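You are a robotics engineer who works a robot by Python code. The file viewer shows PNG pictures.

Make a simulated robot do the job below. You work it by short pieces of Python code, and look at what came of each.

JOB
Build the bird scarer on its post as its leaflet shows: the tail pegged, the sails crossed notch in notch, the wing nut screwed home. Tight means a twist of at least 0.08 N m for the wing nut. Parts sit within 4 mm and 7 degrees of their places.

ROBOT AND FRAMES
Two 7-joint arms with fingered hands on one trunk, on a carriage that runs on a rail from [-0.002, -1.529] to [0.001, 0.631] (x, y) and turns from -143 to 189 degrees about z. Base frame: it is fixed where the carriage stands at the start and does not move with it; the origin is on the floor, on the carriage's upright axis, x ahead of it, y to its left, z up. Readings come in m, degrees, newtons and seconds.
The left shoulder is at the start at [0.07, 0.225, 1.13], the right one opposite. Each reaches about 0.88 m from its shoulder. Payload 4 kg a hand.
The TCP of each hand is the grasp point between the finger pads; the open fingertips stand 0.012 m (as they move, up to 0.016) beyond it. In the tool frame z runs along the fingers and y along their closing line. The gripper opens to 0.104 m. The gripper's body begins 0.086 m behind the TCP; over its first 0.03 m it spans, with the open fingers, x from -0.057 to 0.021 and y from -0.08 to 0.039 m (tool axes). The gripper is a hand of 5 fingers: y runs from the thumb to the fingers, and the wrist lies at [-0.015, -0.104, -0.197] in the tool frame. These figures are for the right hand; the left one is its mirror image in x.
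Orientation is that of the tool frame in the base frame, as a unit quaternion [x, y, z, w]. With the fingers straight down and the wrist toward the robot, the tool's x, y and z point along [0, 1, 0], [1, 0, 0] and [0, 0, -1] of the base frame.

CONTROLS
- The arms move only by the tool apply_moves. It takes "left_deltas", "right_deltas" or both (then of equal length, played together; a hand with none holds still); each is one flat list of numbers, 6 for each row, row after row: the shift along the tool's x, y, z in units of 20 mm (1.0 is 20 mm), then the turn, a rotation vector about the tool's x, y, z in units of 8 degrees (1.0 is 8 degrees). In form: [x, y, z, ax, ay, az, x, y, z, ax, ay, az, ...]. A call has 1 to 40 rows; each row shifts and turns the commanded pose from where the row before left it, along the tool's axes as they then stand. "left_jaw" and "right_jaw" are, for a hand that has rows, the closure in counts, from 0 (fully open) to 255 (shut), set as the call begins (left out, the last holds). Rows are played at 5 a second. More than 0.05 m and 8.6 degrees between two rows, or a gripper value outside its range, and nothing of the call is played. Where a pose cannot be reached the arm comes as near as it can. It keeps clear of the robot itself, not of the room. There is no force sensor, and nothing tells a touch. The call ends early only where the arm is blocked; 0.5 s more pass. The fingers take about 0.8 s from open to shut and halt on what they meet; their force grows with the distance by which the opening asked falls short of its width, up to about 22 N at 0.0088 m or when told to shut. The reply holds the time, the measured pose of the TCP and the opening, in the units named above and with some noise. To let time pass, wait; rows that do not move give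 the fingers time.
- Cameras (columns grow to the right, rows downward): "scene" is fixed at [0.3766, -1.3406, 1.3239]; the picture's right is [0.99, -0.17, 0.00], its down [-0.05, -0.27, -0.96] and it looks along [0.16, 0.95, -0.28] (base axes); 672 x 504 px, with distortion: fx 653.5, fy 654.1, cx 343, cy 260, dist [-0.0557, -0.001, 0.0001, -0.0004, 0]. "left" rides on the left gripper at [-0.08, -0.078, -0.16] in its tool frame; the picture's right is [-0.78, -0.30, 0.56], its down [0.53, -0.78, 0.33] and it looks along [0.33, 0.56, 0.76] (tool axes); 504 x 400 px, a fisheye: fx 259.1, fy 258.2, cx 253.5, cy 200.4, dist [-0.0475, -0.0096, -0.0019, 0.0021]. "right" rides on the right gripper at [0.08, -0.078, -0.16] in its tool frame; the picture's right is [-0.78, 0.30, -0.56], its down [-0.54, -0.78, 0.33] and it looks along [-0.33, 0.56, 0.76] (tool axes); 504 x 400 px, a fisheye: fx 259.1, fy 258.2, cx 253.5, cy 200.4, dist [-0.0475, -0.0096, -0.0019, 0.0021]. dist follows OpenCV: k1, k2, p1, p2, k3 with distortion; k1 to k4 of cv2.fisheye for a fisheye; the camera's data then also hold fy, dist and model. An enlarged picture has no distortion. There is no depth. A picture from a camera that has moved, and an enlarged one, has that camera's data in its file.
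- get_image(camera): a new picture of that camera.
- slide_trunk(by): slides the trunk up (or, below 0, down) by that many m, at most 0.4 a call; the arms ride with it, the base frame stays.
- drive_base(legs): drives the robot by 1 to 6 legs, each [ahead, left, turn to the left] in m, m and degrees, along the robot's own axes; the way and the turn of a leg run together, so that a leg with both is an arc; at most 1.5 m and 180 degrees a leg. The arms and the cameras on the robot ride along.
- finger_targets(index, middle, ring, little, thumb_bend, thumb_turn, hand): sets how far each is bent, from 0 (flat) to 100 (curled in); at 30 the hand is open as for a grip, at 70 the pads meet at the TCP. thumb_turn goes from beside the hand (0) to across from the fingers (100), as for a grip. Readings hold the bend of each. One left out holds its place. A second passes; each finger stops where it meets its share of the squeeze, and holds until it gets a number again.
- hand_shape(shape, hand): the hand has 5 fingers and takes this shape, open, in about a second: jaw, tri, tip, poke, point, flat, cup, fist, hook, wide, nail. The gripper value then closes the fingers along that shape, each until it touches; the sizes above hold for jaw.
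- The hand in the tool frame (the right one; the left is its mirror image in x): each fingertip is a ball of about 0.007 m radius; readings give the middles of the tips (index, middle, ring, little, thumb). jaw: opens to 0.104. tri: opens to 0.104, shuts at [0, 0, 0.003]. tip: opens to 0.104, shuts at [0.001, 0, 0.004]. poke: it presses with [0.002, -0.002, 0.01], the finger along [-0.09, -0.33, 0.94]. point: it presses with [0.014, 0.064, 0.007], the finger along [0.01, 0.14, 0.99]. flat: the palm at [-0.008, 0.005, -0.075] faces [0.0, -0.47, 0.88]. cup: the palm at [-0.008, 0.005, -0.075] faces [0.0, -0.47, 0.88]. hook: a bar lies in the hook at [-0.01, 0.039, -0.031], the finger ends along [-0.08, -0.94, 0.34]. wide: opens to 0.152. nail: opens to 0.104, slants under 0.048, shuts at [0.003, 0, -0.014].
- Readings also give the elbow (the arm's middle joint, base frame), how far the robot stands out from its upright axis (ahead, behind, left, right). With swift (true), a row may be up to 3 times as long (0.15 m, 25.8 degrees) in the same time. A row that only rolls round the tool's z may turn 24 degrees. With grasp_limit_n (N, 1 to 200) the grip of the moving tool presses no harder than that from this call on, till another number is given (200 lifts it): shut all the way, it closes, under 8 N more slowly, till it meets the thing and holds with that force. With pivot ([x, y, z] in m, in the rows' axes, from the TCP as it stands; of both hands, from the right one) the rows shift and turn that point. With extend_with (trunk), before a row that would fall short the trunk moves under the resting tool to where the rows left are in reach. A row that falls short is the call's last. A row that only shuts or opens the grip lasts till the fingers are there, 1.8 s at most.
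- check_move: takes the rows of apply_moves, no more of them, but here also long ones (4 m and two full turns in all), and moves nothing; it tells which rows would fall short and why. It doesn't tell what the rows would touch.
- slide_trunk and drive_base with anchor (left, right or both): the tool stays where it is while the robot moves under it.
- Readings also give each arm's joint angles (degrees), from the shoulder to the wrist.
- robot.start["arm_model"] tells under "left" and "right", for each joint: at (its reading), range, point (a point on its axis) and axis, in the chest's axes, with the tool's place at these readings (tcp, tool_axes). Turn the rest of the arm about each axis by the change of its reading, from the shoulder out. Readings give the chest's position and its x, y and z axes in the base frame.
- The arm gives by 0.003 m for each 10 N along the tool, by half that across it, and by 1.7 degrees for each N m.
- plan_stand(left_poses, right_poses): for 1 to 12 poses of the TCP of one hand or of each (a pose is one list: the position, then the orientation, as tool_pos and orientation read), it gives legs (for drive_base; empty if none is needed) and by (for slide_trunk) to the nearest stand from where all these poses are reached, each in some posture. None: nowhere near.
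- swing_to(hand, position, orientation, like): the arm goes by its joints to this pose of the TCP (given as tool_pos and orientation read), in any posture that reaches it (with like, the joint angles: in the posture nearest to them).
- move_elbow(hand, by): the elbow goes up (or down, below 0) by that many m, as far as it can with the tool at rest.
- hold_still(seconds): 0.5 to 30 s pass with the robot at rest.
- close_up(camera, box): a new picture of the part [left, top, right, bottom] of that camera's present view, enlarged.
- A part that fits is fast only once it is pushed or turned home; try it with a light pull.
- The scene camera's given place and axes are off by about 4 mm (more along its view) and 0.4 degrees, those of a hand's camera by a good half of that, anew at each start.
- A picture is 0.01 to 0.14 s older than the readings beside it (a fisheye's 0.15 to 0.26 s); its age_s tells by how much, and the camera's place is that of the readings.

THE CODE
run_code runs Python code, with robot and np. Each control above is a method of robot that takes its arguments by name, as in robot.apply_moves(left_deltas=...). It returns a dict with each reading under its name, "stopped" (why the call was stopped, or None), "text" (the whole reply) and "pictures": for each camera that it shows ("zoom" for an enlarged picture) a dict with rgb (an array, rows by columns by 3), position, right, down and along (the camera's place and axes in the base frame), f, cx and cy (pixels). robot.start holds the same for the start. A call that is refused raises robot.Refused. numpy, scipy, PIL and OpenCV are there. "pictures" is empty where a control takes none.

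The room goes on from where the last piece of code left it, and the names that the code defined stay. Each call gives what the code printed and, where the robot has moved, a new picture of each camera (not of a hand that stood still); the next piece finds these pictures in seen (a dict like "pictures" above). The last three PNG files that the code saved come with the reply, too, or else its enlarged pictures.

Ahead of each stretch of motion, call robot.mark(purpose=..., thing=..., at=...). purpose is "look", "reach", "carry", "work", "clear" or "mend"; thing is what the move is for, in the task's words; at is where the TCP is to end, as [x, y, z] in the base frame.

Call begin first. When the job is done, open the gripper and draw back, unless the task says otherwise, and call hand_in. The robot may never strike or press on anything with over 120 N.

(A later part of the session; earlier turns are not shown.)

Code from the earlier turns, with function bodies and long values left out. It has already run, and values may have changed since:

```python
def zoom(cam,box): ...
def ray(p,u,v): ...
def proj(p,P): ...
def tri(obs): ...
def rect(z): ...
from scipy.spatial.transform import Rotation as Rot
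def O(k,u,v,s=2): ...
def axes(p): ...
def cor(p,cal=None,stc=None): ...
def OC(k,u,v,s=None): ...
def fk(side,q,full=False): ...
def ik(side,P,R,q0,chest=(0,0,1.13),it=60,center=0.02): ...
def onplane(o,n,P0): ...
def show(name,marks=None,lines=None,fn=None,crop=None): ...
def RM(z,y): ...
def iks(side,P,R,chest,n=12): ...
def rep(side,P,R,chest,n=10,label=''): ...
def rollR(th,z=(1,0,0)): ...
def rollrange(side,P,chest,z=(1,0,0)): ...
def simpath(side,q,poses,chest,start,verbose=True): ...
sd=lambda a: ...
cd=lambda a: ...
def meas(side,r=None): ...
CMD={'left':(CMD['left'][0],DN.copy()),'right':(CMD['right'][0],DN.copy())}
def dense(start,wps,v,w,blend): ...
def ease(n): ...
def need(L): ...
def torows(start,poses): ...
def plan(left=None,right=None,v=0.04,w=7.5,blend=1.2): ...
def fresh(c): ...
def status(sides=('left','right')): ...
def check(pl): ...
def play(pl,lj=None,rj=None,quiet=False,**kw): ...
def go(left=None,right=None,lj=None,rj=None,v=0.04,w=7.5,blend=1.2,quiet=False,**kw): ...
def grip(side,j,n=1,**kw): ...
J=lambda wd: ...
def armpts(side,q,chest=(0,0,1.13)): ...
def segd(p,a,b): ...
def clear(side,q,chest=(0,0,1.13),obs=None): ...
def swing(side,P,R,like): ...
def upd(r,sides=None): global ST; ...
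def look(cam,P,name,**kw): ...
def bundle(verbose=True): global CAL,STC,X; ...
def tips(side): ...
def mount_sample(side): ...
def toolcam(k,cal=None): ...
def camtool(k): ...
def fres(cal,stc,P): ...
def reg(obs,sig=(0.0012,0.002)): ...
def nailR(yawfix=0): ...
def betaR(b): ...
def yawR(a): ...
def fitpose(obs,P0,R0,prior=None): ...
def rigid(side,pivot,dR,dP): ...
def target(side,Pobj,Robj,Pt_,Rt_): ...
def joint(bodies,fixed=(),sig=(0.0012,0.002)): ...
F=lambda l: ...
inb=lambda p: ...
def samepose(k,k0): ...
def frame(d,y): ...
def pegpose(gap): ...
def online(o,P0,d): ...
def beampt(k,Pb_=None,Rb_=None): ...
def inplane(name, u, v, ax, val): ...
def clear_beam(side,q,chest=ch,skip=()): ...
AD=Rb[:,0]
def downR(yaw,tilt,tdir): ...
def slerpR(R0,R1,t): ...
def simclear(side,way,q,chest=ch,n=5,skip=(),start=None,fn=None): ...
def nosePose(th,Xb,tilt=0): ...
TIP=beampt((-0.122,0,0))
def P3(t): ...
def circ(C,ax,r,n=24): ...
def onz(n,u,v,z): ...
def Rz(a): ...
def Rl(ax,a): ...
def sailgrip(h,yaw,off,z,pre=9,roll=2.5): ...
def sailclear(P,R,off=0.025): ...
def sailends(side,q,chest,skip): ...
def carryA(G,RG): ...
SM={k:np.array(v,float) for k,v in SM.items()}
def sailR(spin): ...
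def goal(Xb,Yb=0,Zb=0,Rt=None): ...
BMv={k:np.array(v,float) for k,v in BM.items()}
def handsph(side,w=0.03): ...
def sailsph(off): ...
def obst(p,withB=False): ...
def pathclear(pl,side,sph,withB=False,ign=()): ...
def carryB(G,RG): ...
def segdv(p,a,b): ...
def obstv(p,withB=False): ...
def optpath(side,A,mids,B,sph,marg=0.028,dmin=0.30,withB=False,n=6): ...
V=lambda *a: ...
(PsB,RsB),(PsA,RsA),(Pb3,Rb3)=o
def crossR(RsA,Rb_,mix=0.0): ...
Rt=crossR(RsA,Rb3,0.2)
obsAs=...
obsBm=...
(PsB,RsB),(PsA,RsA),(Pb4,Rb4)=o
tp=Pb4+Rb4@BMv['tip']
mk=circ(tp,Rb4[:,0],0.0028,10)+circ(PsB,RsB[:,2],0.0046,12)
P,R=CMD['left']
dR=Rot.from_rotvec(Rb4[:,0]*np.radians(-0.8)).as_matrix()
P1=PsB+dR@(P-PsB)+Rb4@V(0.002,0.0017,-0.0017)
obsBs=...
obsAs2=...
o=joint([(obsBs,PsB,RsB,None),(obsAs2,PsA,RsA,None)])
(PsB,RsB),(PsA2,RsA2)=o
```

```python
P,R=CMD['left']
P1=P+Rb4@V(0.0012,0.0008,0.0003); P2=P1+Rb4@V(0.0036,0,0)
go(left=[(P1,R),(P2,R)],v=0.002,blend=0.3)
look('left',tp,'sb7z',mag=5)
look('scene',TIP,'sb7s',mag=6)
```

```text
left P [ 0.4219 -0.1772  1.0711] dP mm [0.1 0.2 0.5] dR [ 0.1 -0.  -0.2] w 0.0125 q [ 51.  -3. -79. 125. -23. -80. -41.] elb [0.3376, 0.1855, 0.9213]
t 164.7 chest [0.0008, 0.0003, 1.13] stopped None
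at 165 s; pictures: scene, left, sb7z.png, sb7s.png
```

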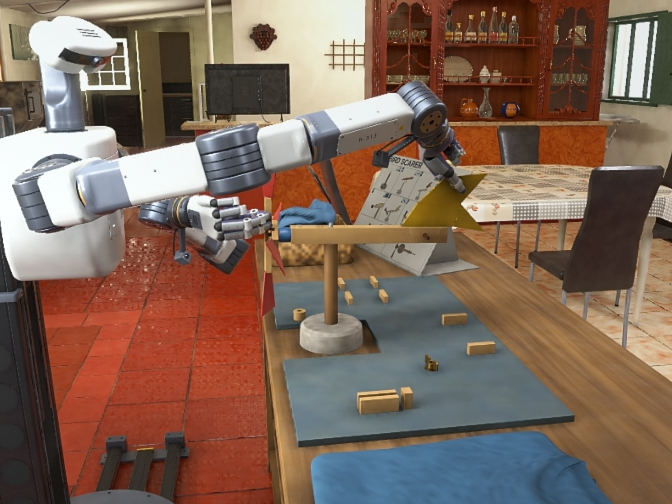

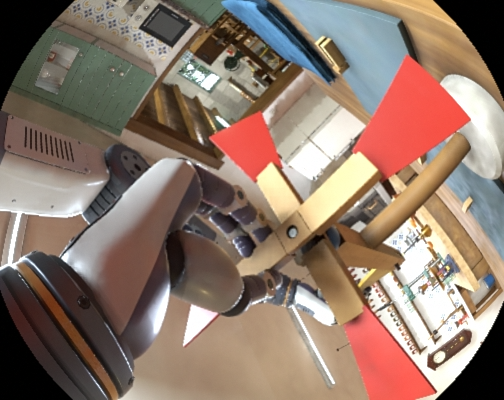

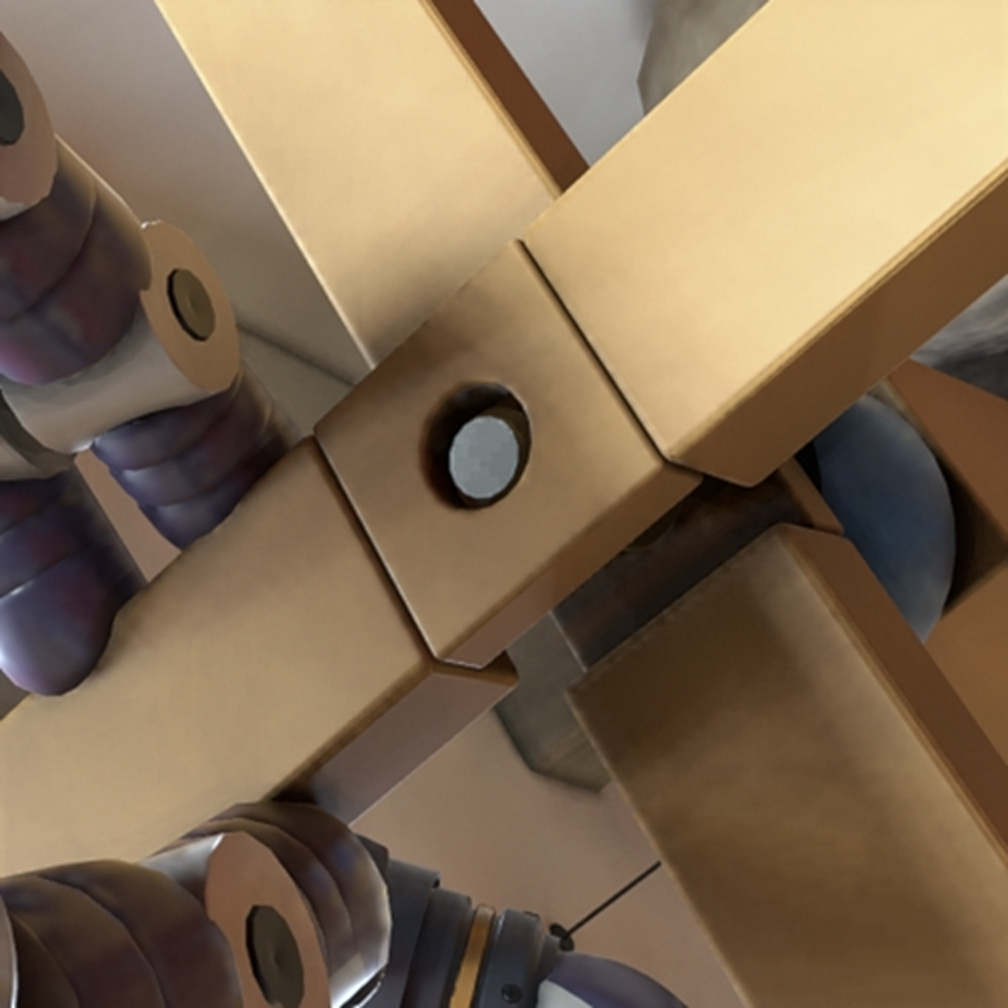

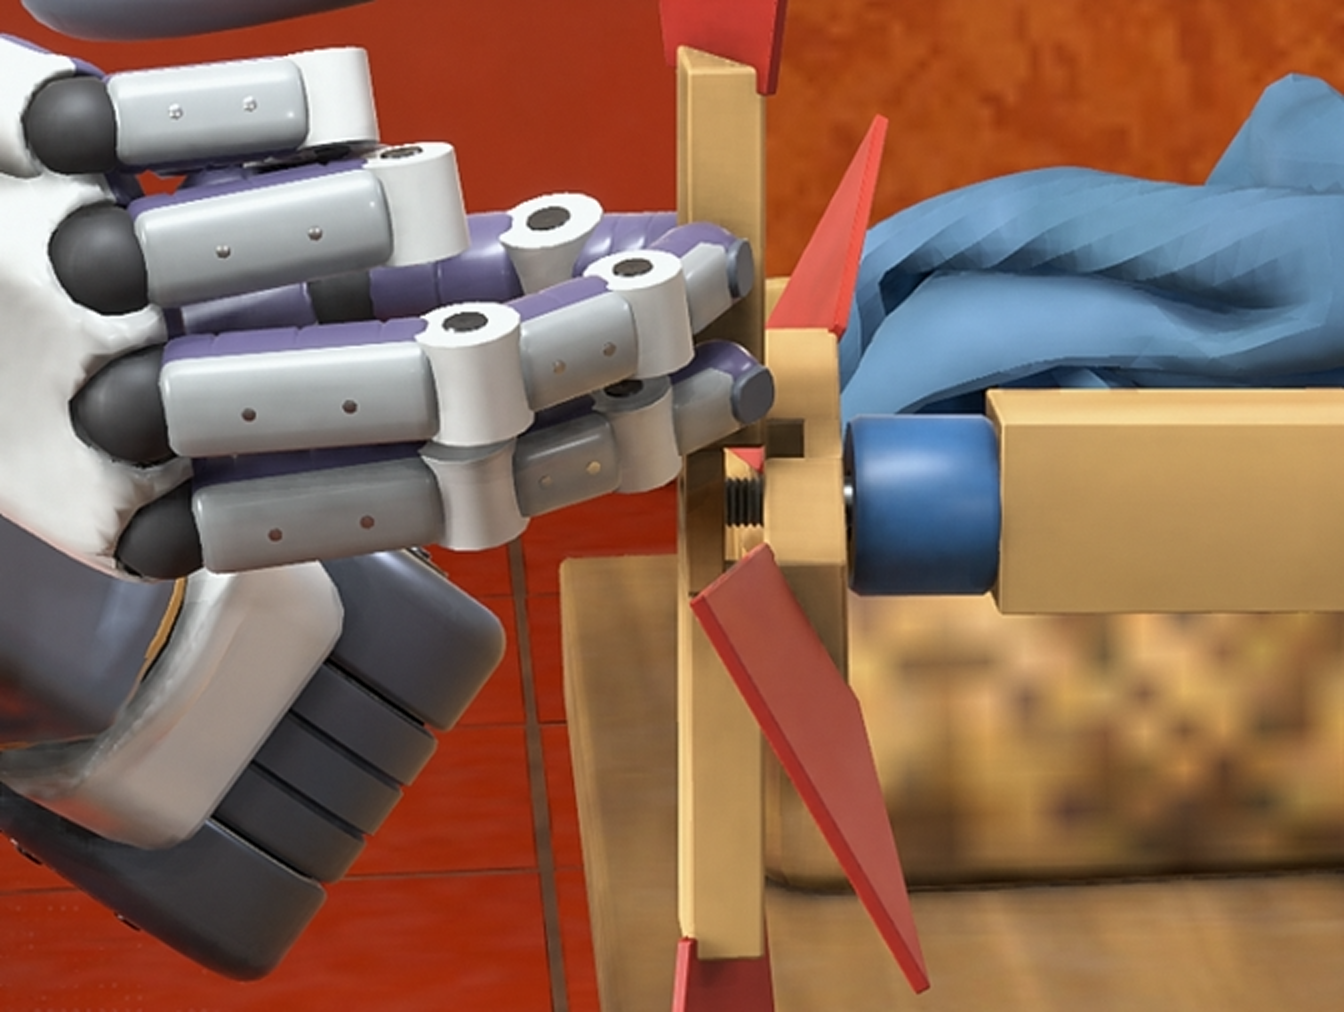

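```python
P,R=CMD['left']
P1=P+Rb4@V(0.0003,0.0007,-0.0007); P2=P1+Rb4@V(0.004,0,0)
go(left=[(P1,R),(P2,R)],v=0.0013,blend=0.3)
look('left',tp,'sb8z',mag=5)
look('scene',TIP,'sb8s',mag=6)
```

```text
left P [ 0.4263 -0.1757  1.0704] dP mm [0.3 0.9 0.7] dR [ 0.1 -0.  -0.2] w 0.0129 q [ 59.  -1. -83. 125. -21. -82. -34.] elb [0.3625, 0.1957, 0.955]
t 165.9 chest [0.0009, 0.0003, 1.13] stopped None
at 166 s; pictures: scene, left, sb8z.png, sb8s.png
```

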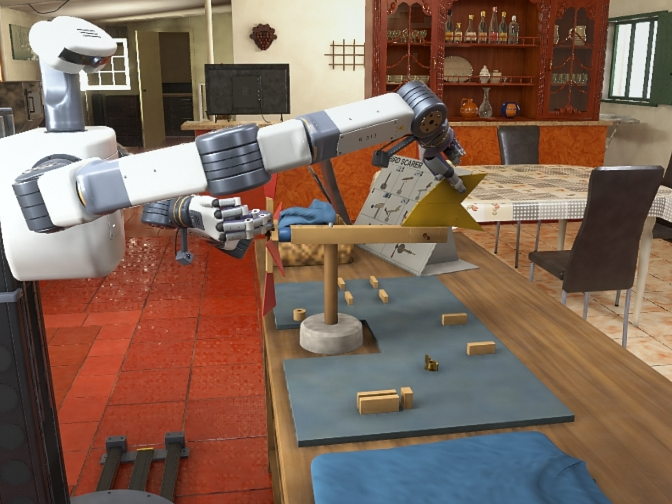

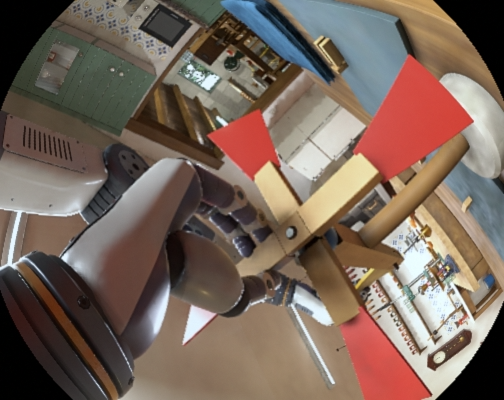

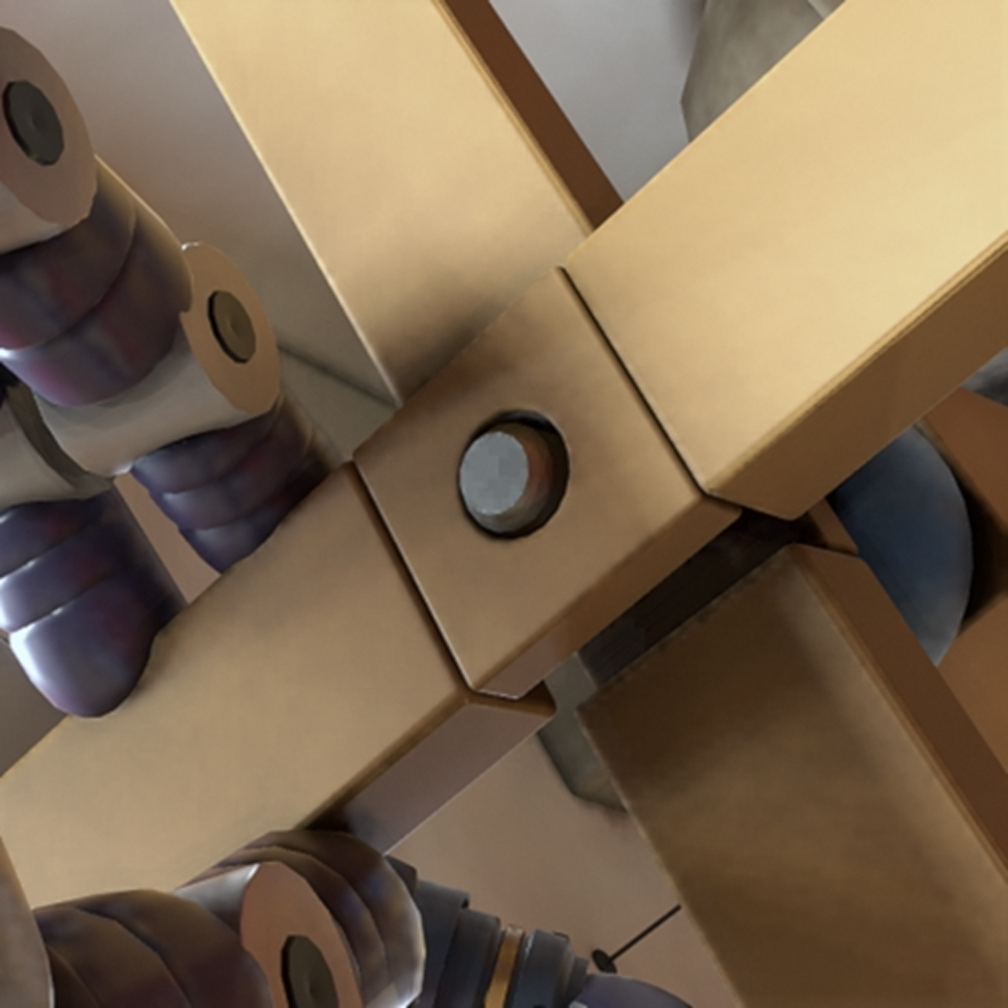

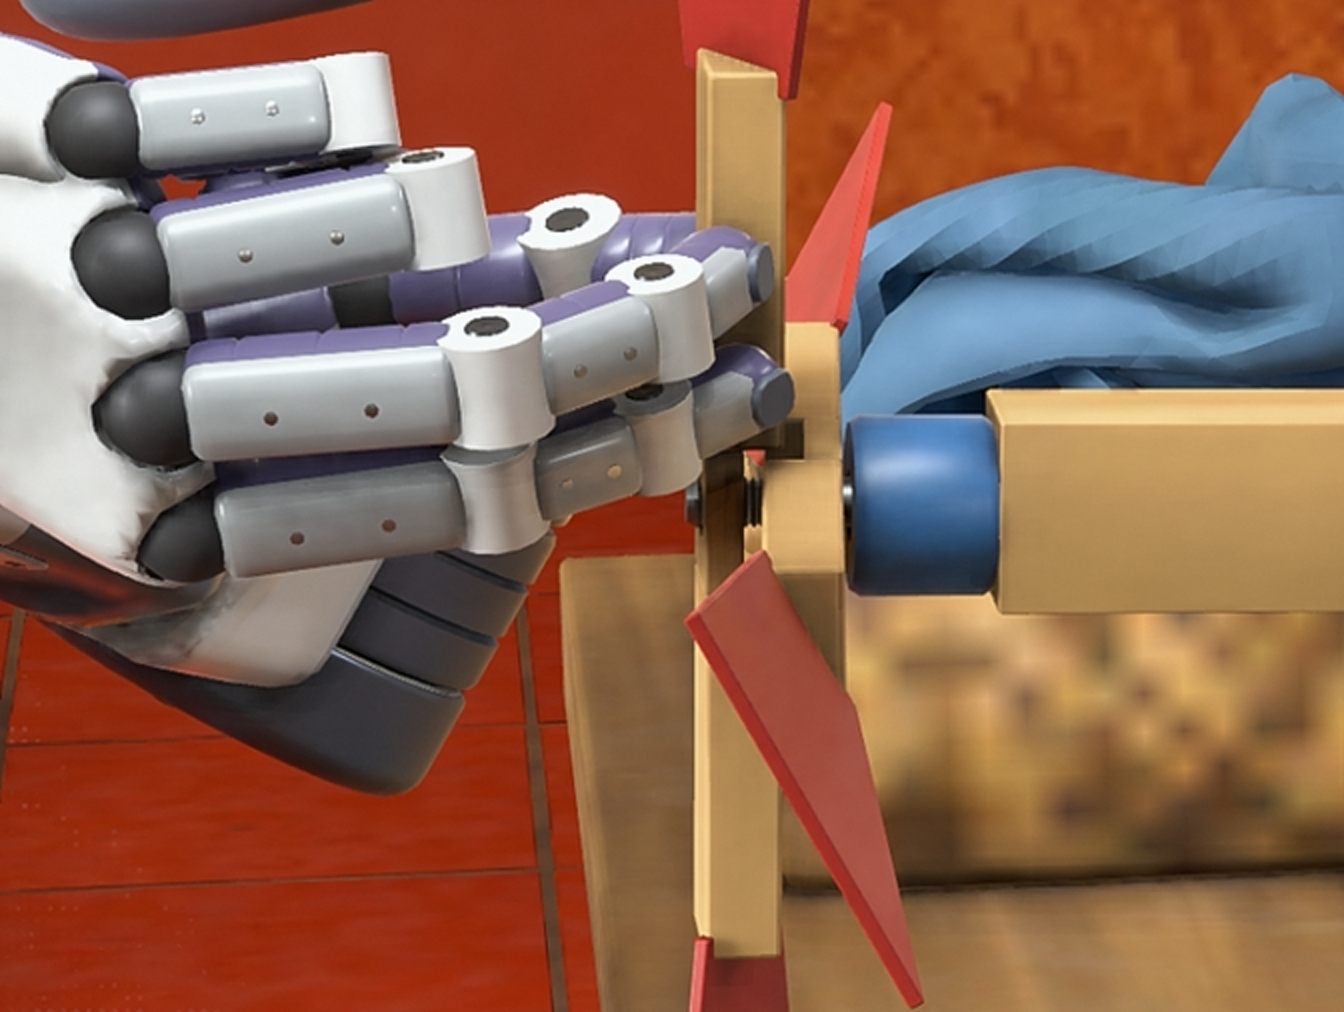

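```python
P,R=CMD['left']
P2=P+Rb4@V(0.0105,0,0)
go(left=[(P2,R)],v=0.0022,blend=0.3)
look('left',tp+0.01*AD,'sb9z',mag=4)
look('scene',TIP,'sb9s',mag=6)
```

```text
left P [ 0.435  -0.1772  1.0713] dP mm [-1.5 -0.8  2. ] dR [ 0.1 -0.  -0.2] w 0.013 q [ 59.  -1. -82. 124. -20. -80. -33.] elb [0.3632, 0.2017, 0.9536]
t 167.4 chest [0.0004, 0.0003, 1.13] stopped None
at 167 s; pictures: scene, left, sb9z.png, sb9s.png
```

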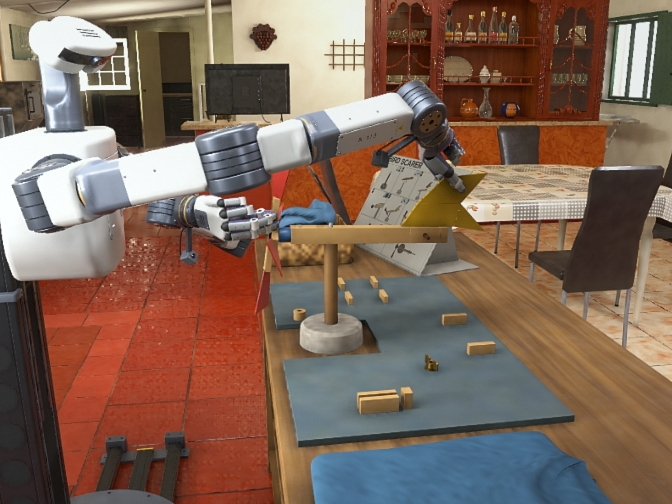

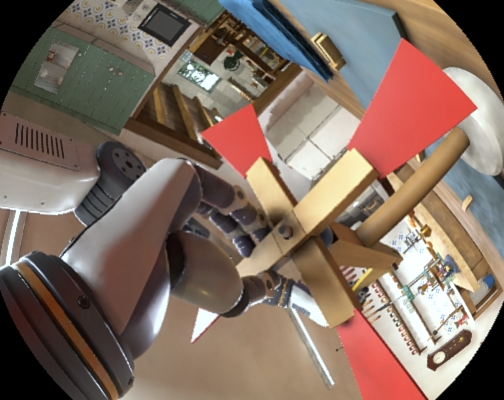

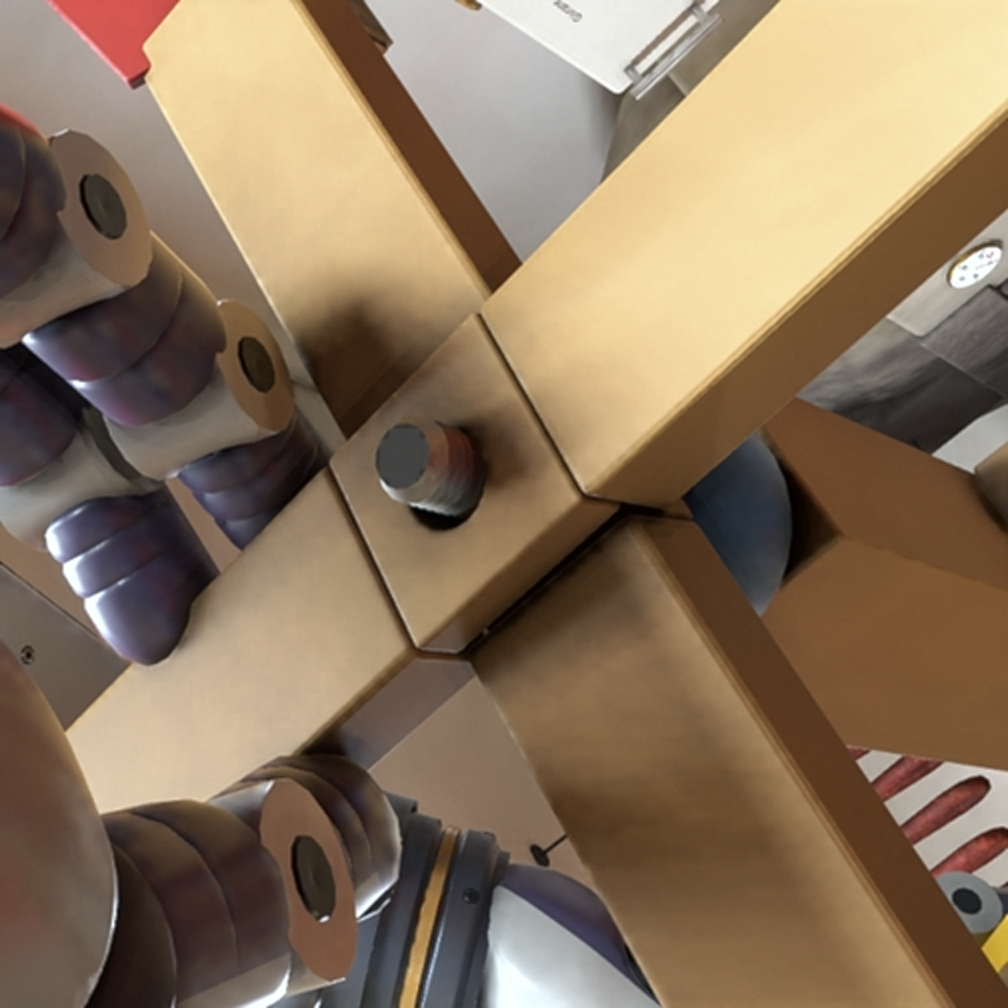

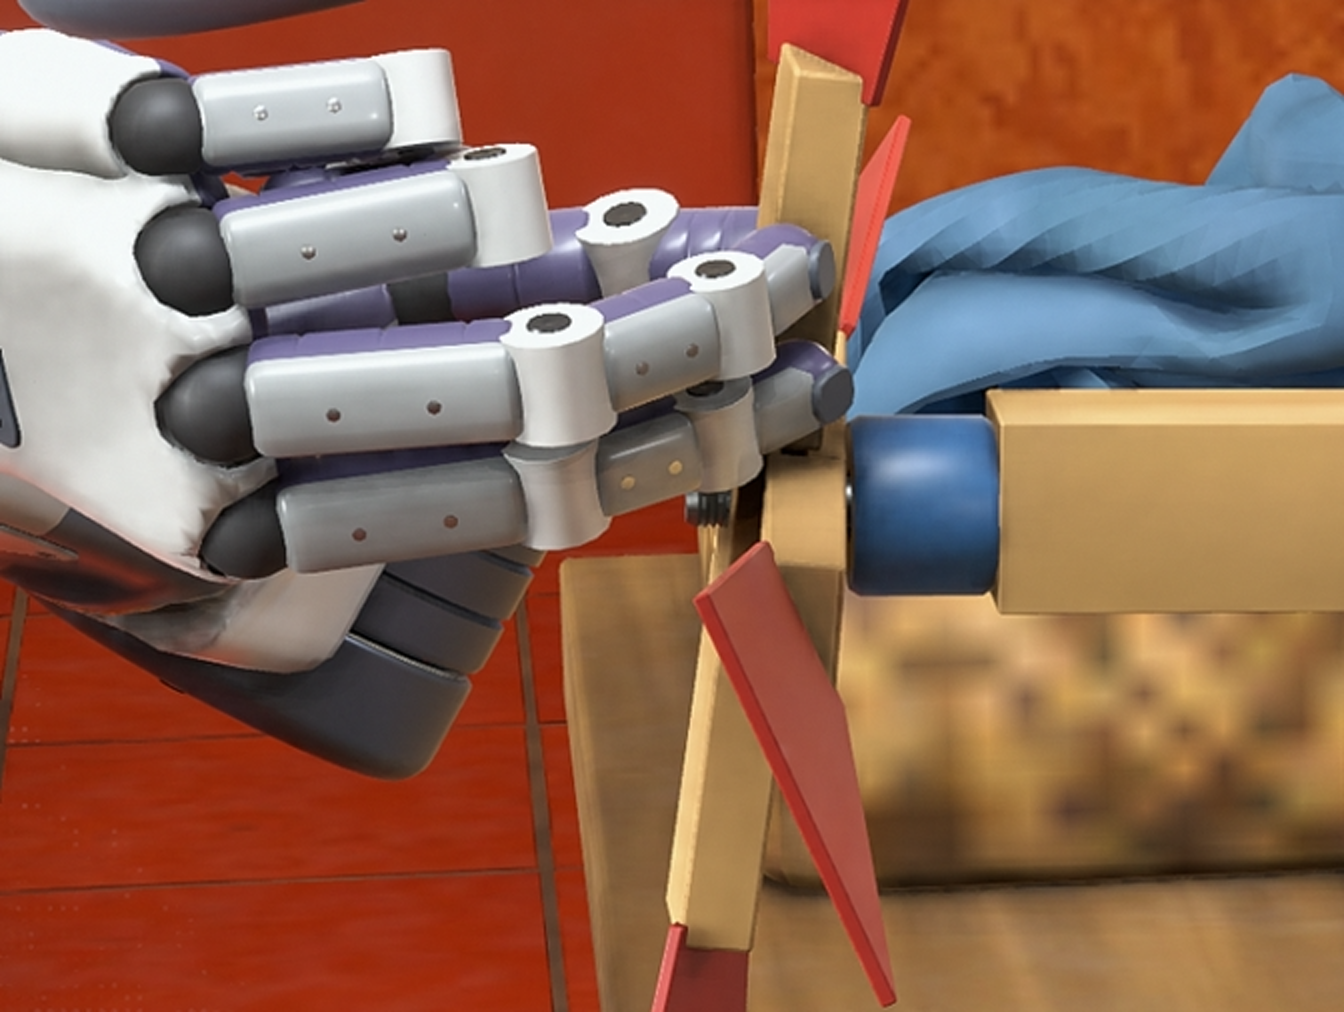

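```python
look('scene',TIP-0.01*AD,'sb9w',mag=2.4)
obsBs=[('sb9z',479,313,V(-.0115,-.0107,.0057)),('sb9z',584,495,V(-.0115,.0107,.0057)),('sb9z',329,467,V(.0115,-.0107,.0057)),('sb9z',415,650,V(.0115,.0107,.0057)),('sb9z',664,509,V(-.0118,.0107,-.0057)),
 ('sb9s',790,78,V(.0695,-.011,.006)),('sb9s',865,87,V(.0695,-.011,-.006)),('sb9s',822,449,V(.0115,-.011,-.006)),('sb9s',750,950,V(-.0695,-.011,-.006))]
obsAs=[('sb9z',470,656,V(.0118,-.0107,.0057)),('sb9z',628,520,V(.0118,.0107,.0057)),('sb9z',693,517,V(.0118,.0107,-.0057)),('sb9z',143,47,V(-.0697,-.0107,.0057)),
 ('sb9s',696,598,SM['t3']),('sb9s',890,1004,SM['t4']),('sb9s',905,116,SM['t1']),('sb9s',768,454,V(-.0118,-.0107,.0057)),('sb9s',841,570,V(-.0697,-.0107,-.0057))]
obsBm=[('sb9z',403,456,BMv['tip']),('sb9z',838,536,V(-.0742,.0112,-.0142)),('sb9z',762,428,V(-.0742,-.0112,-.0142)),('sb9s',687,501,BMv['tip']),('sb9s',1003,424,BMv['nnt']),('sb9s',1001,611,BMv['nnb']),('sb9s',987,390,BMv['nft'])]
o=joint([(obsBs,PsB,RsB,None),(obsAs,PsA,RsA,None),(obsBm,Pb4,Rb4,[0.001,0.001,0.001,0.005,0.005,0.005])])
(PsB,RsB),(PsA,RsA),(Pb5,Rb5)=o
for n_,p,r in (('B',PsB,RsB),('A',PsA,RsA)):
    print(n_,np.round(Rb5.T@(p-Pb5)*1000,2)); print(np.round(Rb5.T@r,3))
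print('B in A',np.round(RsA.T@(PsB-PsA)*1000,2),np.round(RsA.T@RsB,3))
look('left',PsB,'sb9y',mag=6)
look('scene',PsB,'sb9t',mag=12)
```

```text
res 0 sb9s (790, 78) [-1.  -3.7]
   res 0 sb9s (865, 87) [ 3.3 -3.6]
   res 0 sb9s (822, 449) [-3.7  3.9]
   res 1 sb9z (470, 656) [-2.5 -3. ]
   res 1 sb9z (628, 520) [ 2.2 -3.8]
   res 1 sb9z (693, 517) [2.3 6. ]
   res 1 sb9z (143, 47) [-5.7 12.4]
   res 2 sb9z (838, 536) [0.8 4.1]
   res 2 sb9z (762, 428) [-41.5 -51.7]
pose [ 0.4351 -0.1684  1.0392] [  3.71 -81.12  -0.38]
pose [ 0.4407 -0.1695  1.0387] [-65.12 -63.33  67.62]
pose [ 0.5454 -0.1666  1.0347] [0.37 2.46 1.54]
   left80 [ 0.6 -0.1 -0.4] [-0.04 -0.18 -0.12]
B [-110.4     1.18   -0.26]
[[ 0.111 -0.009 -0.994]
 [-0.04   0.999 -0.014]
 [ 0.993  0.042  0.111]]
A [-104.79   -0.01   -0.52]
[[ 0.092 -0.056 -0.994]
 [ 0.995  0.037  0.09 ]
 [ 0.032 -0.998  0.06 ]]
B in A [0.68 0.11 5.7 ] [[ 0.002  0.995 -0.101]
 [-0.998 -0.004 -0.055]
 [-0.055  0.101  0.993]]
at 167 s; pictures: sb9w.png, sb9y.png, sb9t.png
```

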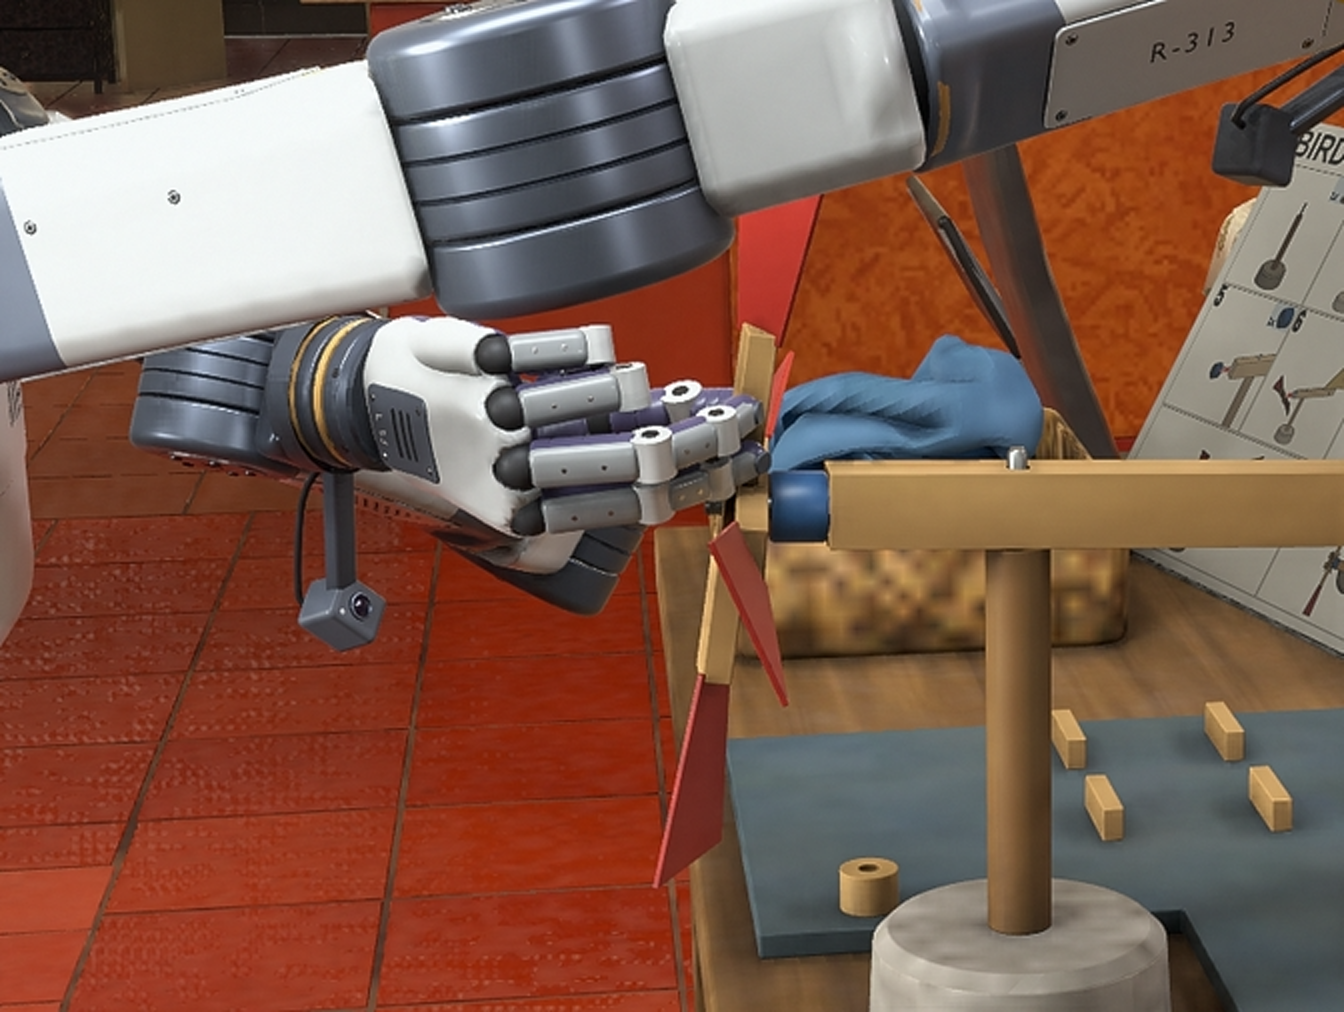

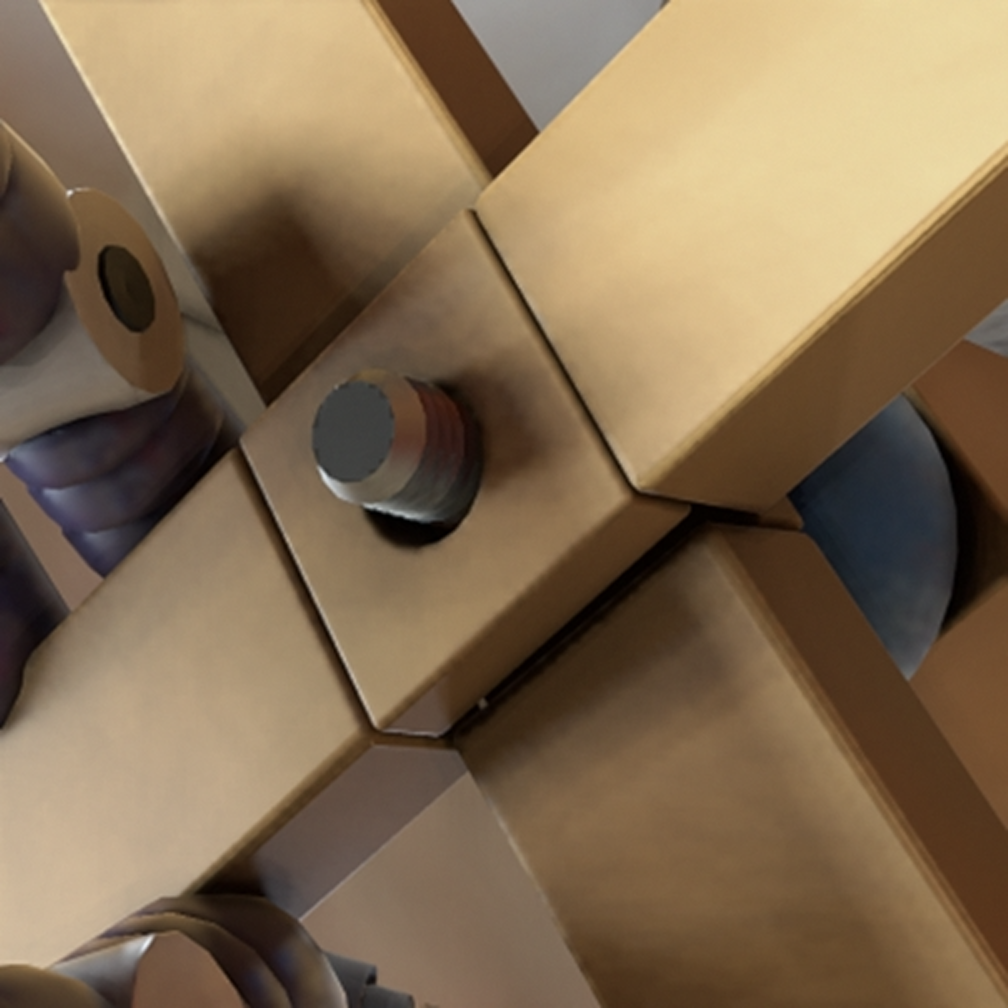

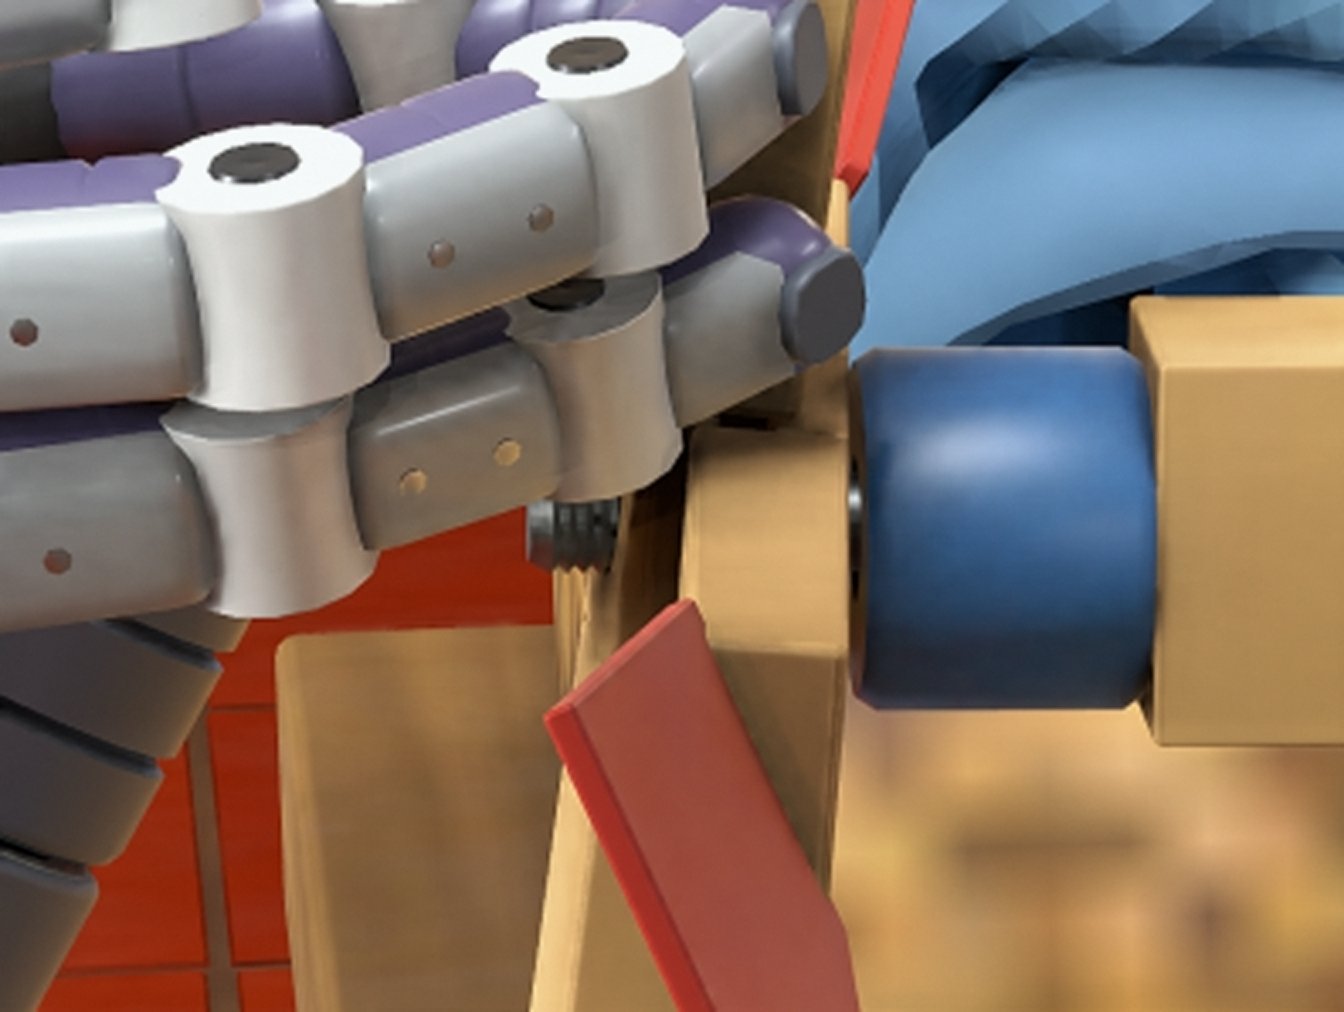

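```python
P,R=CMD['left']
dR=Rot.from_rotvec(Rb4[:,1]*np.radians(-6.0)).as_matrix()
print(np.round(Rb4.T@dR@RsB,3))
P1=PsB+dR@(P-PsB)+Rb4@V(-0.0003,-0.0010,-0.0004)
pl=plan(left=[(P1,dR@R)],v=0.002,w=1.6); check(pl)
robot.mark(purpose='work',thing='second sail',at=[float(v) for v in P1+AD*0.006])
play(pl)
look('left',PsB,'sb10z',mag=5)
look('scene',TIP,'sb10s',mag=6)
```

```text
[[ 0.009 -0.021 -1.   ]
 [-0.039  0.999 -0.022]
 [ 0.999  0.039  0.008]]
every row is in reach
left fingertips at the last pose, as now bent (base frame): [[0.439, -0.187, 1.06], [0.435, -0.187, 1.078], [0.364, -0.176, 1.079], [0.357, -0.175, 1.09], [0.436, -0.156, 1.073]]
left P [ 0.4325 -0.1774  1.0691] dP mm [-0.6  0.1  0.3] dR [-0.1  0.   0.3] w 0.013 q [ 58.   0. -86. 124. -27. -78. -33.] elb [0.3602, 0.2112, 0.9539]
t 168.8 chest [0.0004, 0.0004, 1.13] stopped None
at 169 s; pictures: scene, left, sb10z.png, sb10s.png
```

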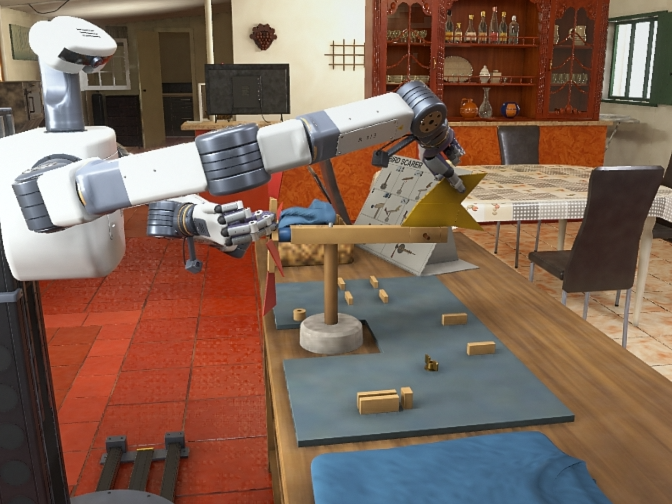

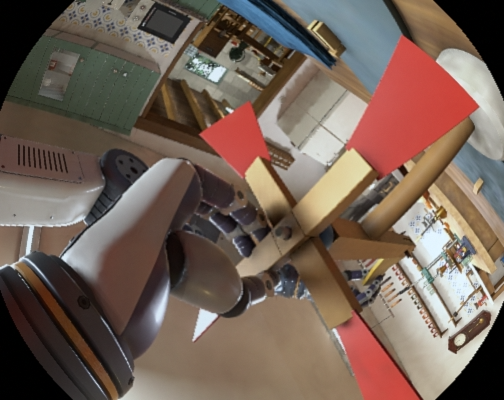

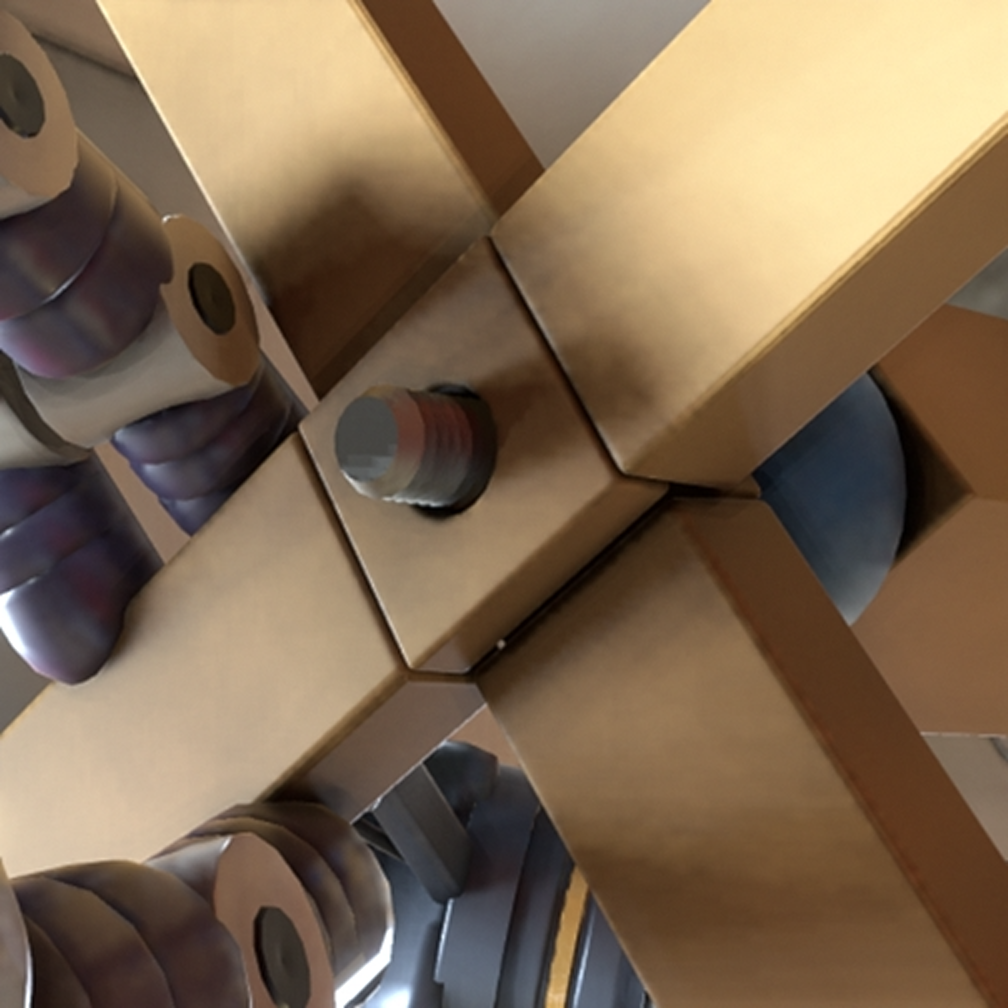

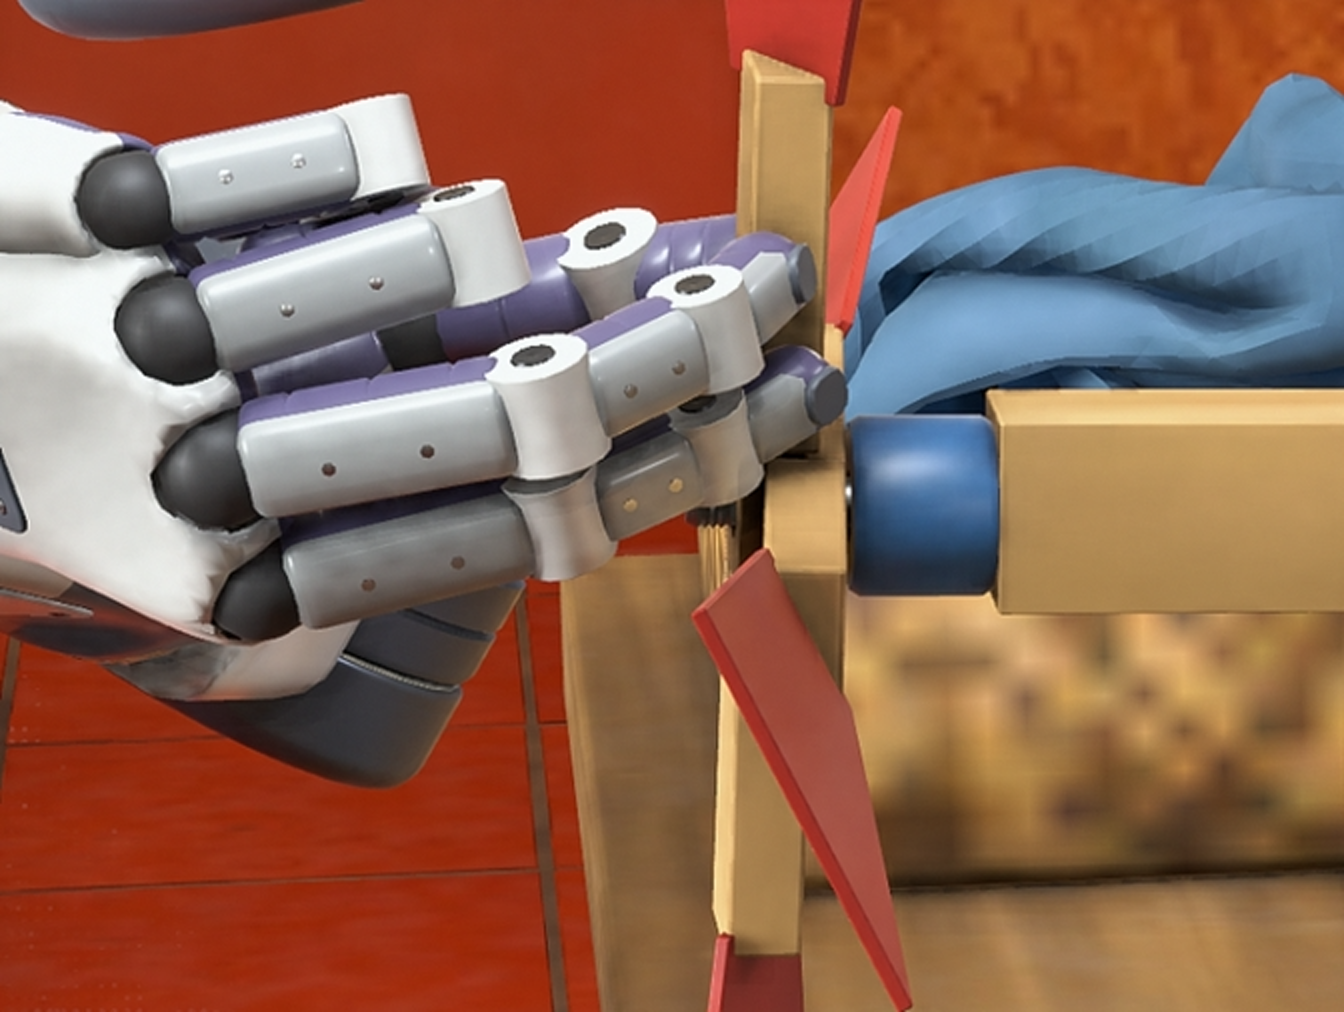

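```python
P,R=CMD['left']
P2=P+Rb4@V(0.0032,-0.0002,-0.0002)
go(left=[(P2,R)],v=0.001,blend=0.3)
look('left',PsB,'sb11z',mag=5)
look('scene',TIP,'sb11s',mag=6)
```

```text
left P [ 0.4333 -0.1778  1.0687] dP mm [-3.  -0.2  0.2] dR [-0.1  0.   0.3] w 0.0126 q [ 58.   0. -86. 123. -27. -78. -32.] elb [0.36, 0.2063, 0.9529]
t 169.9 chest [-0.0009, -0.0004, 1.1306] stopped None
at 170 s; pictures: scene, sb11z.png, sb11s.png
```

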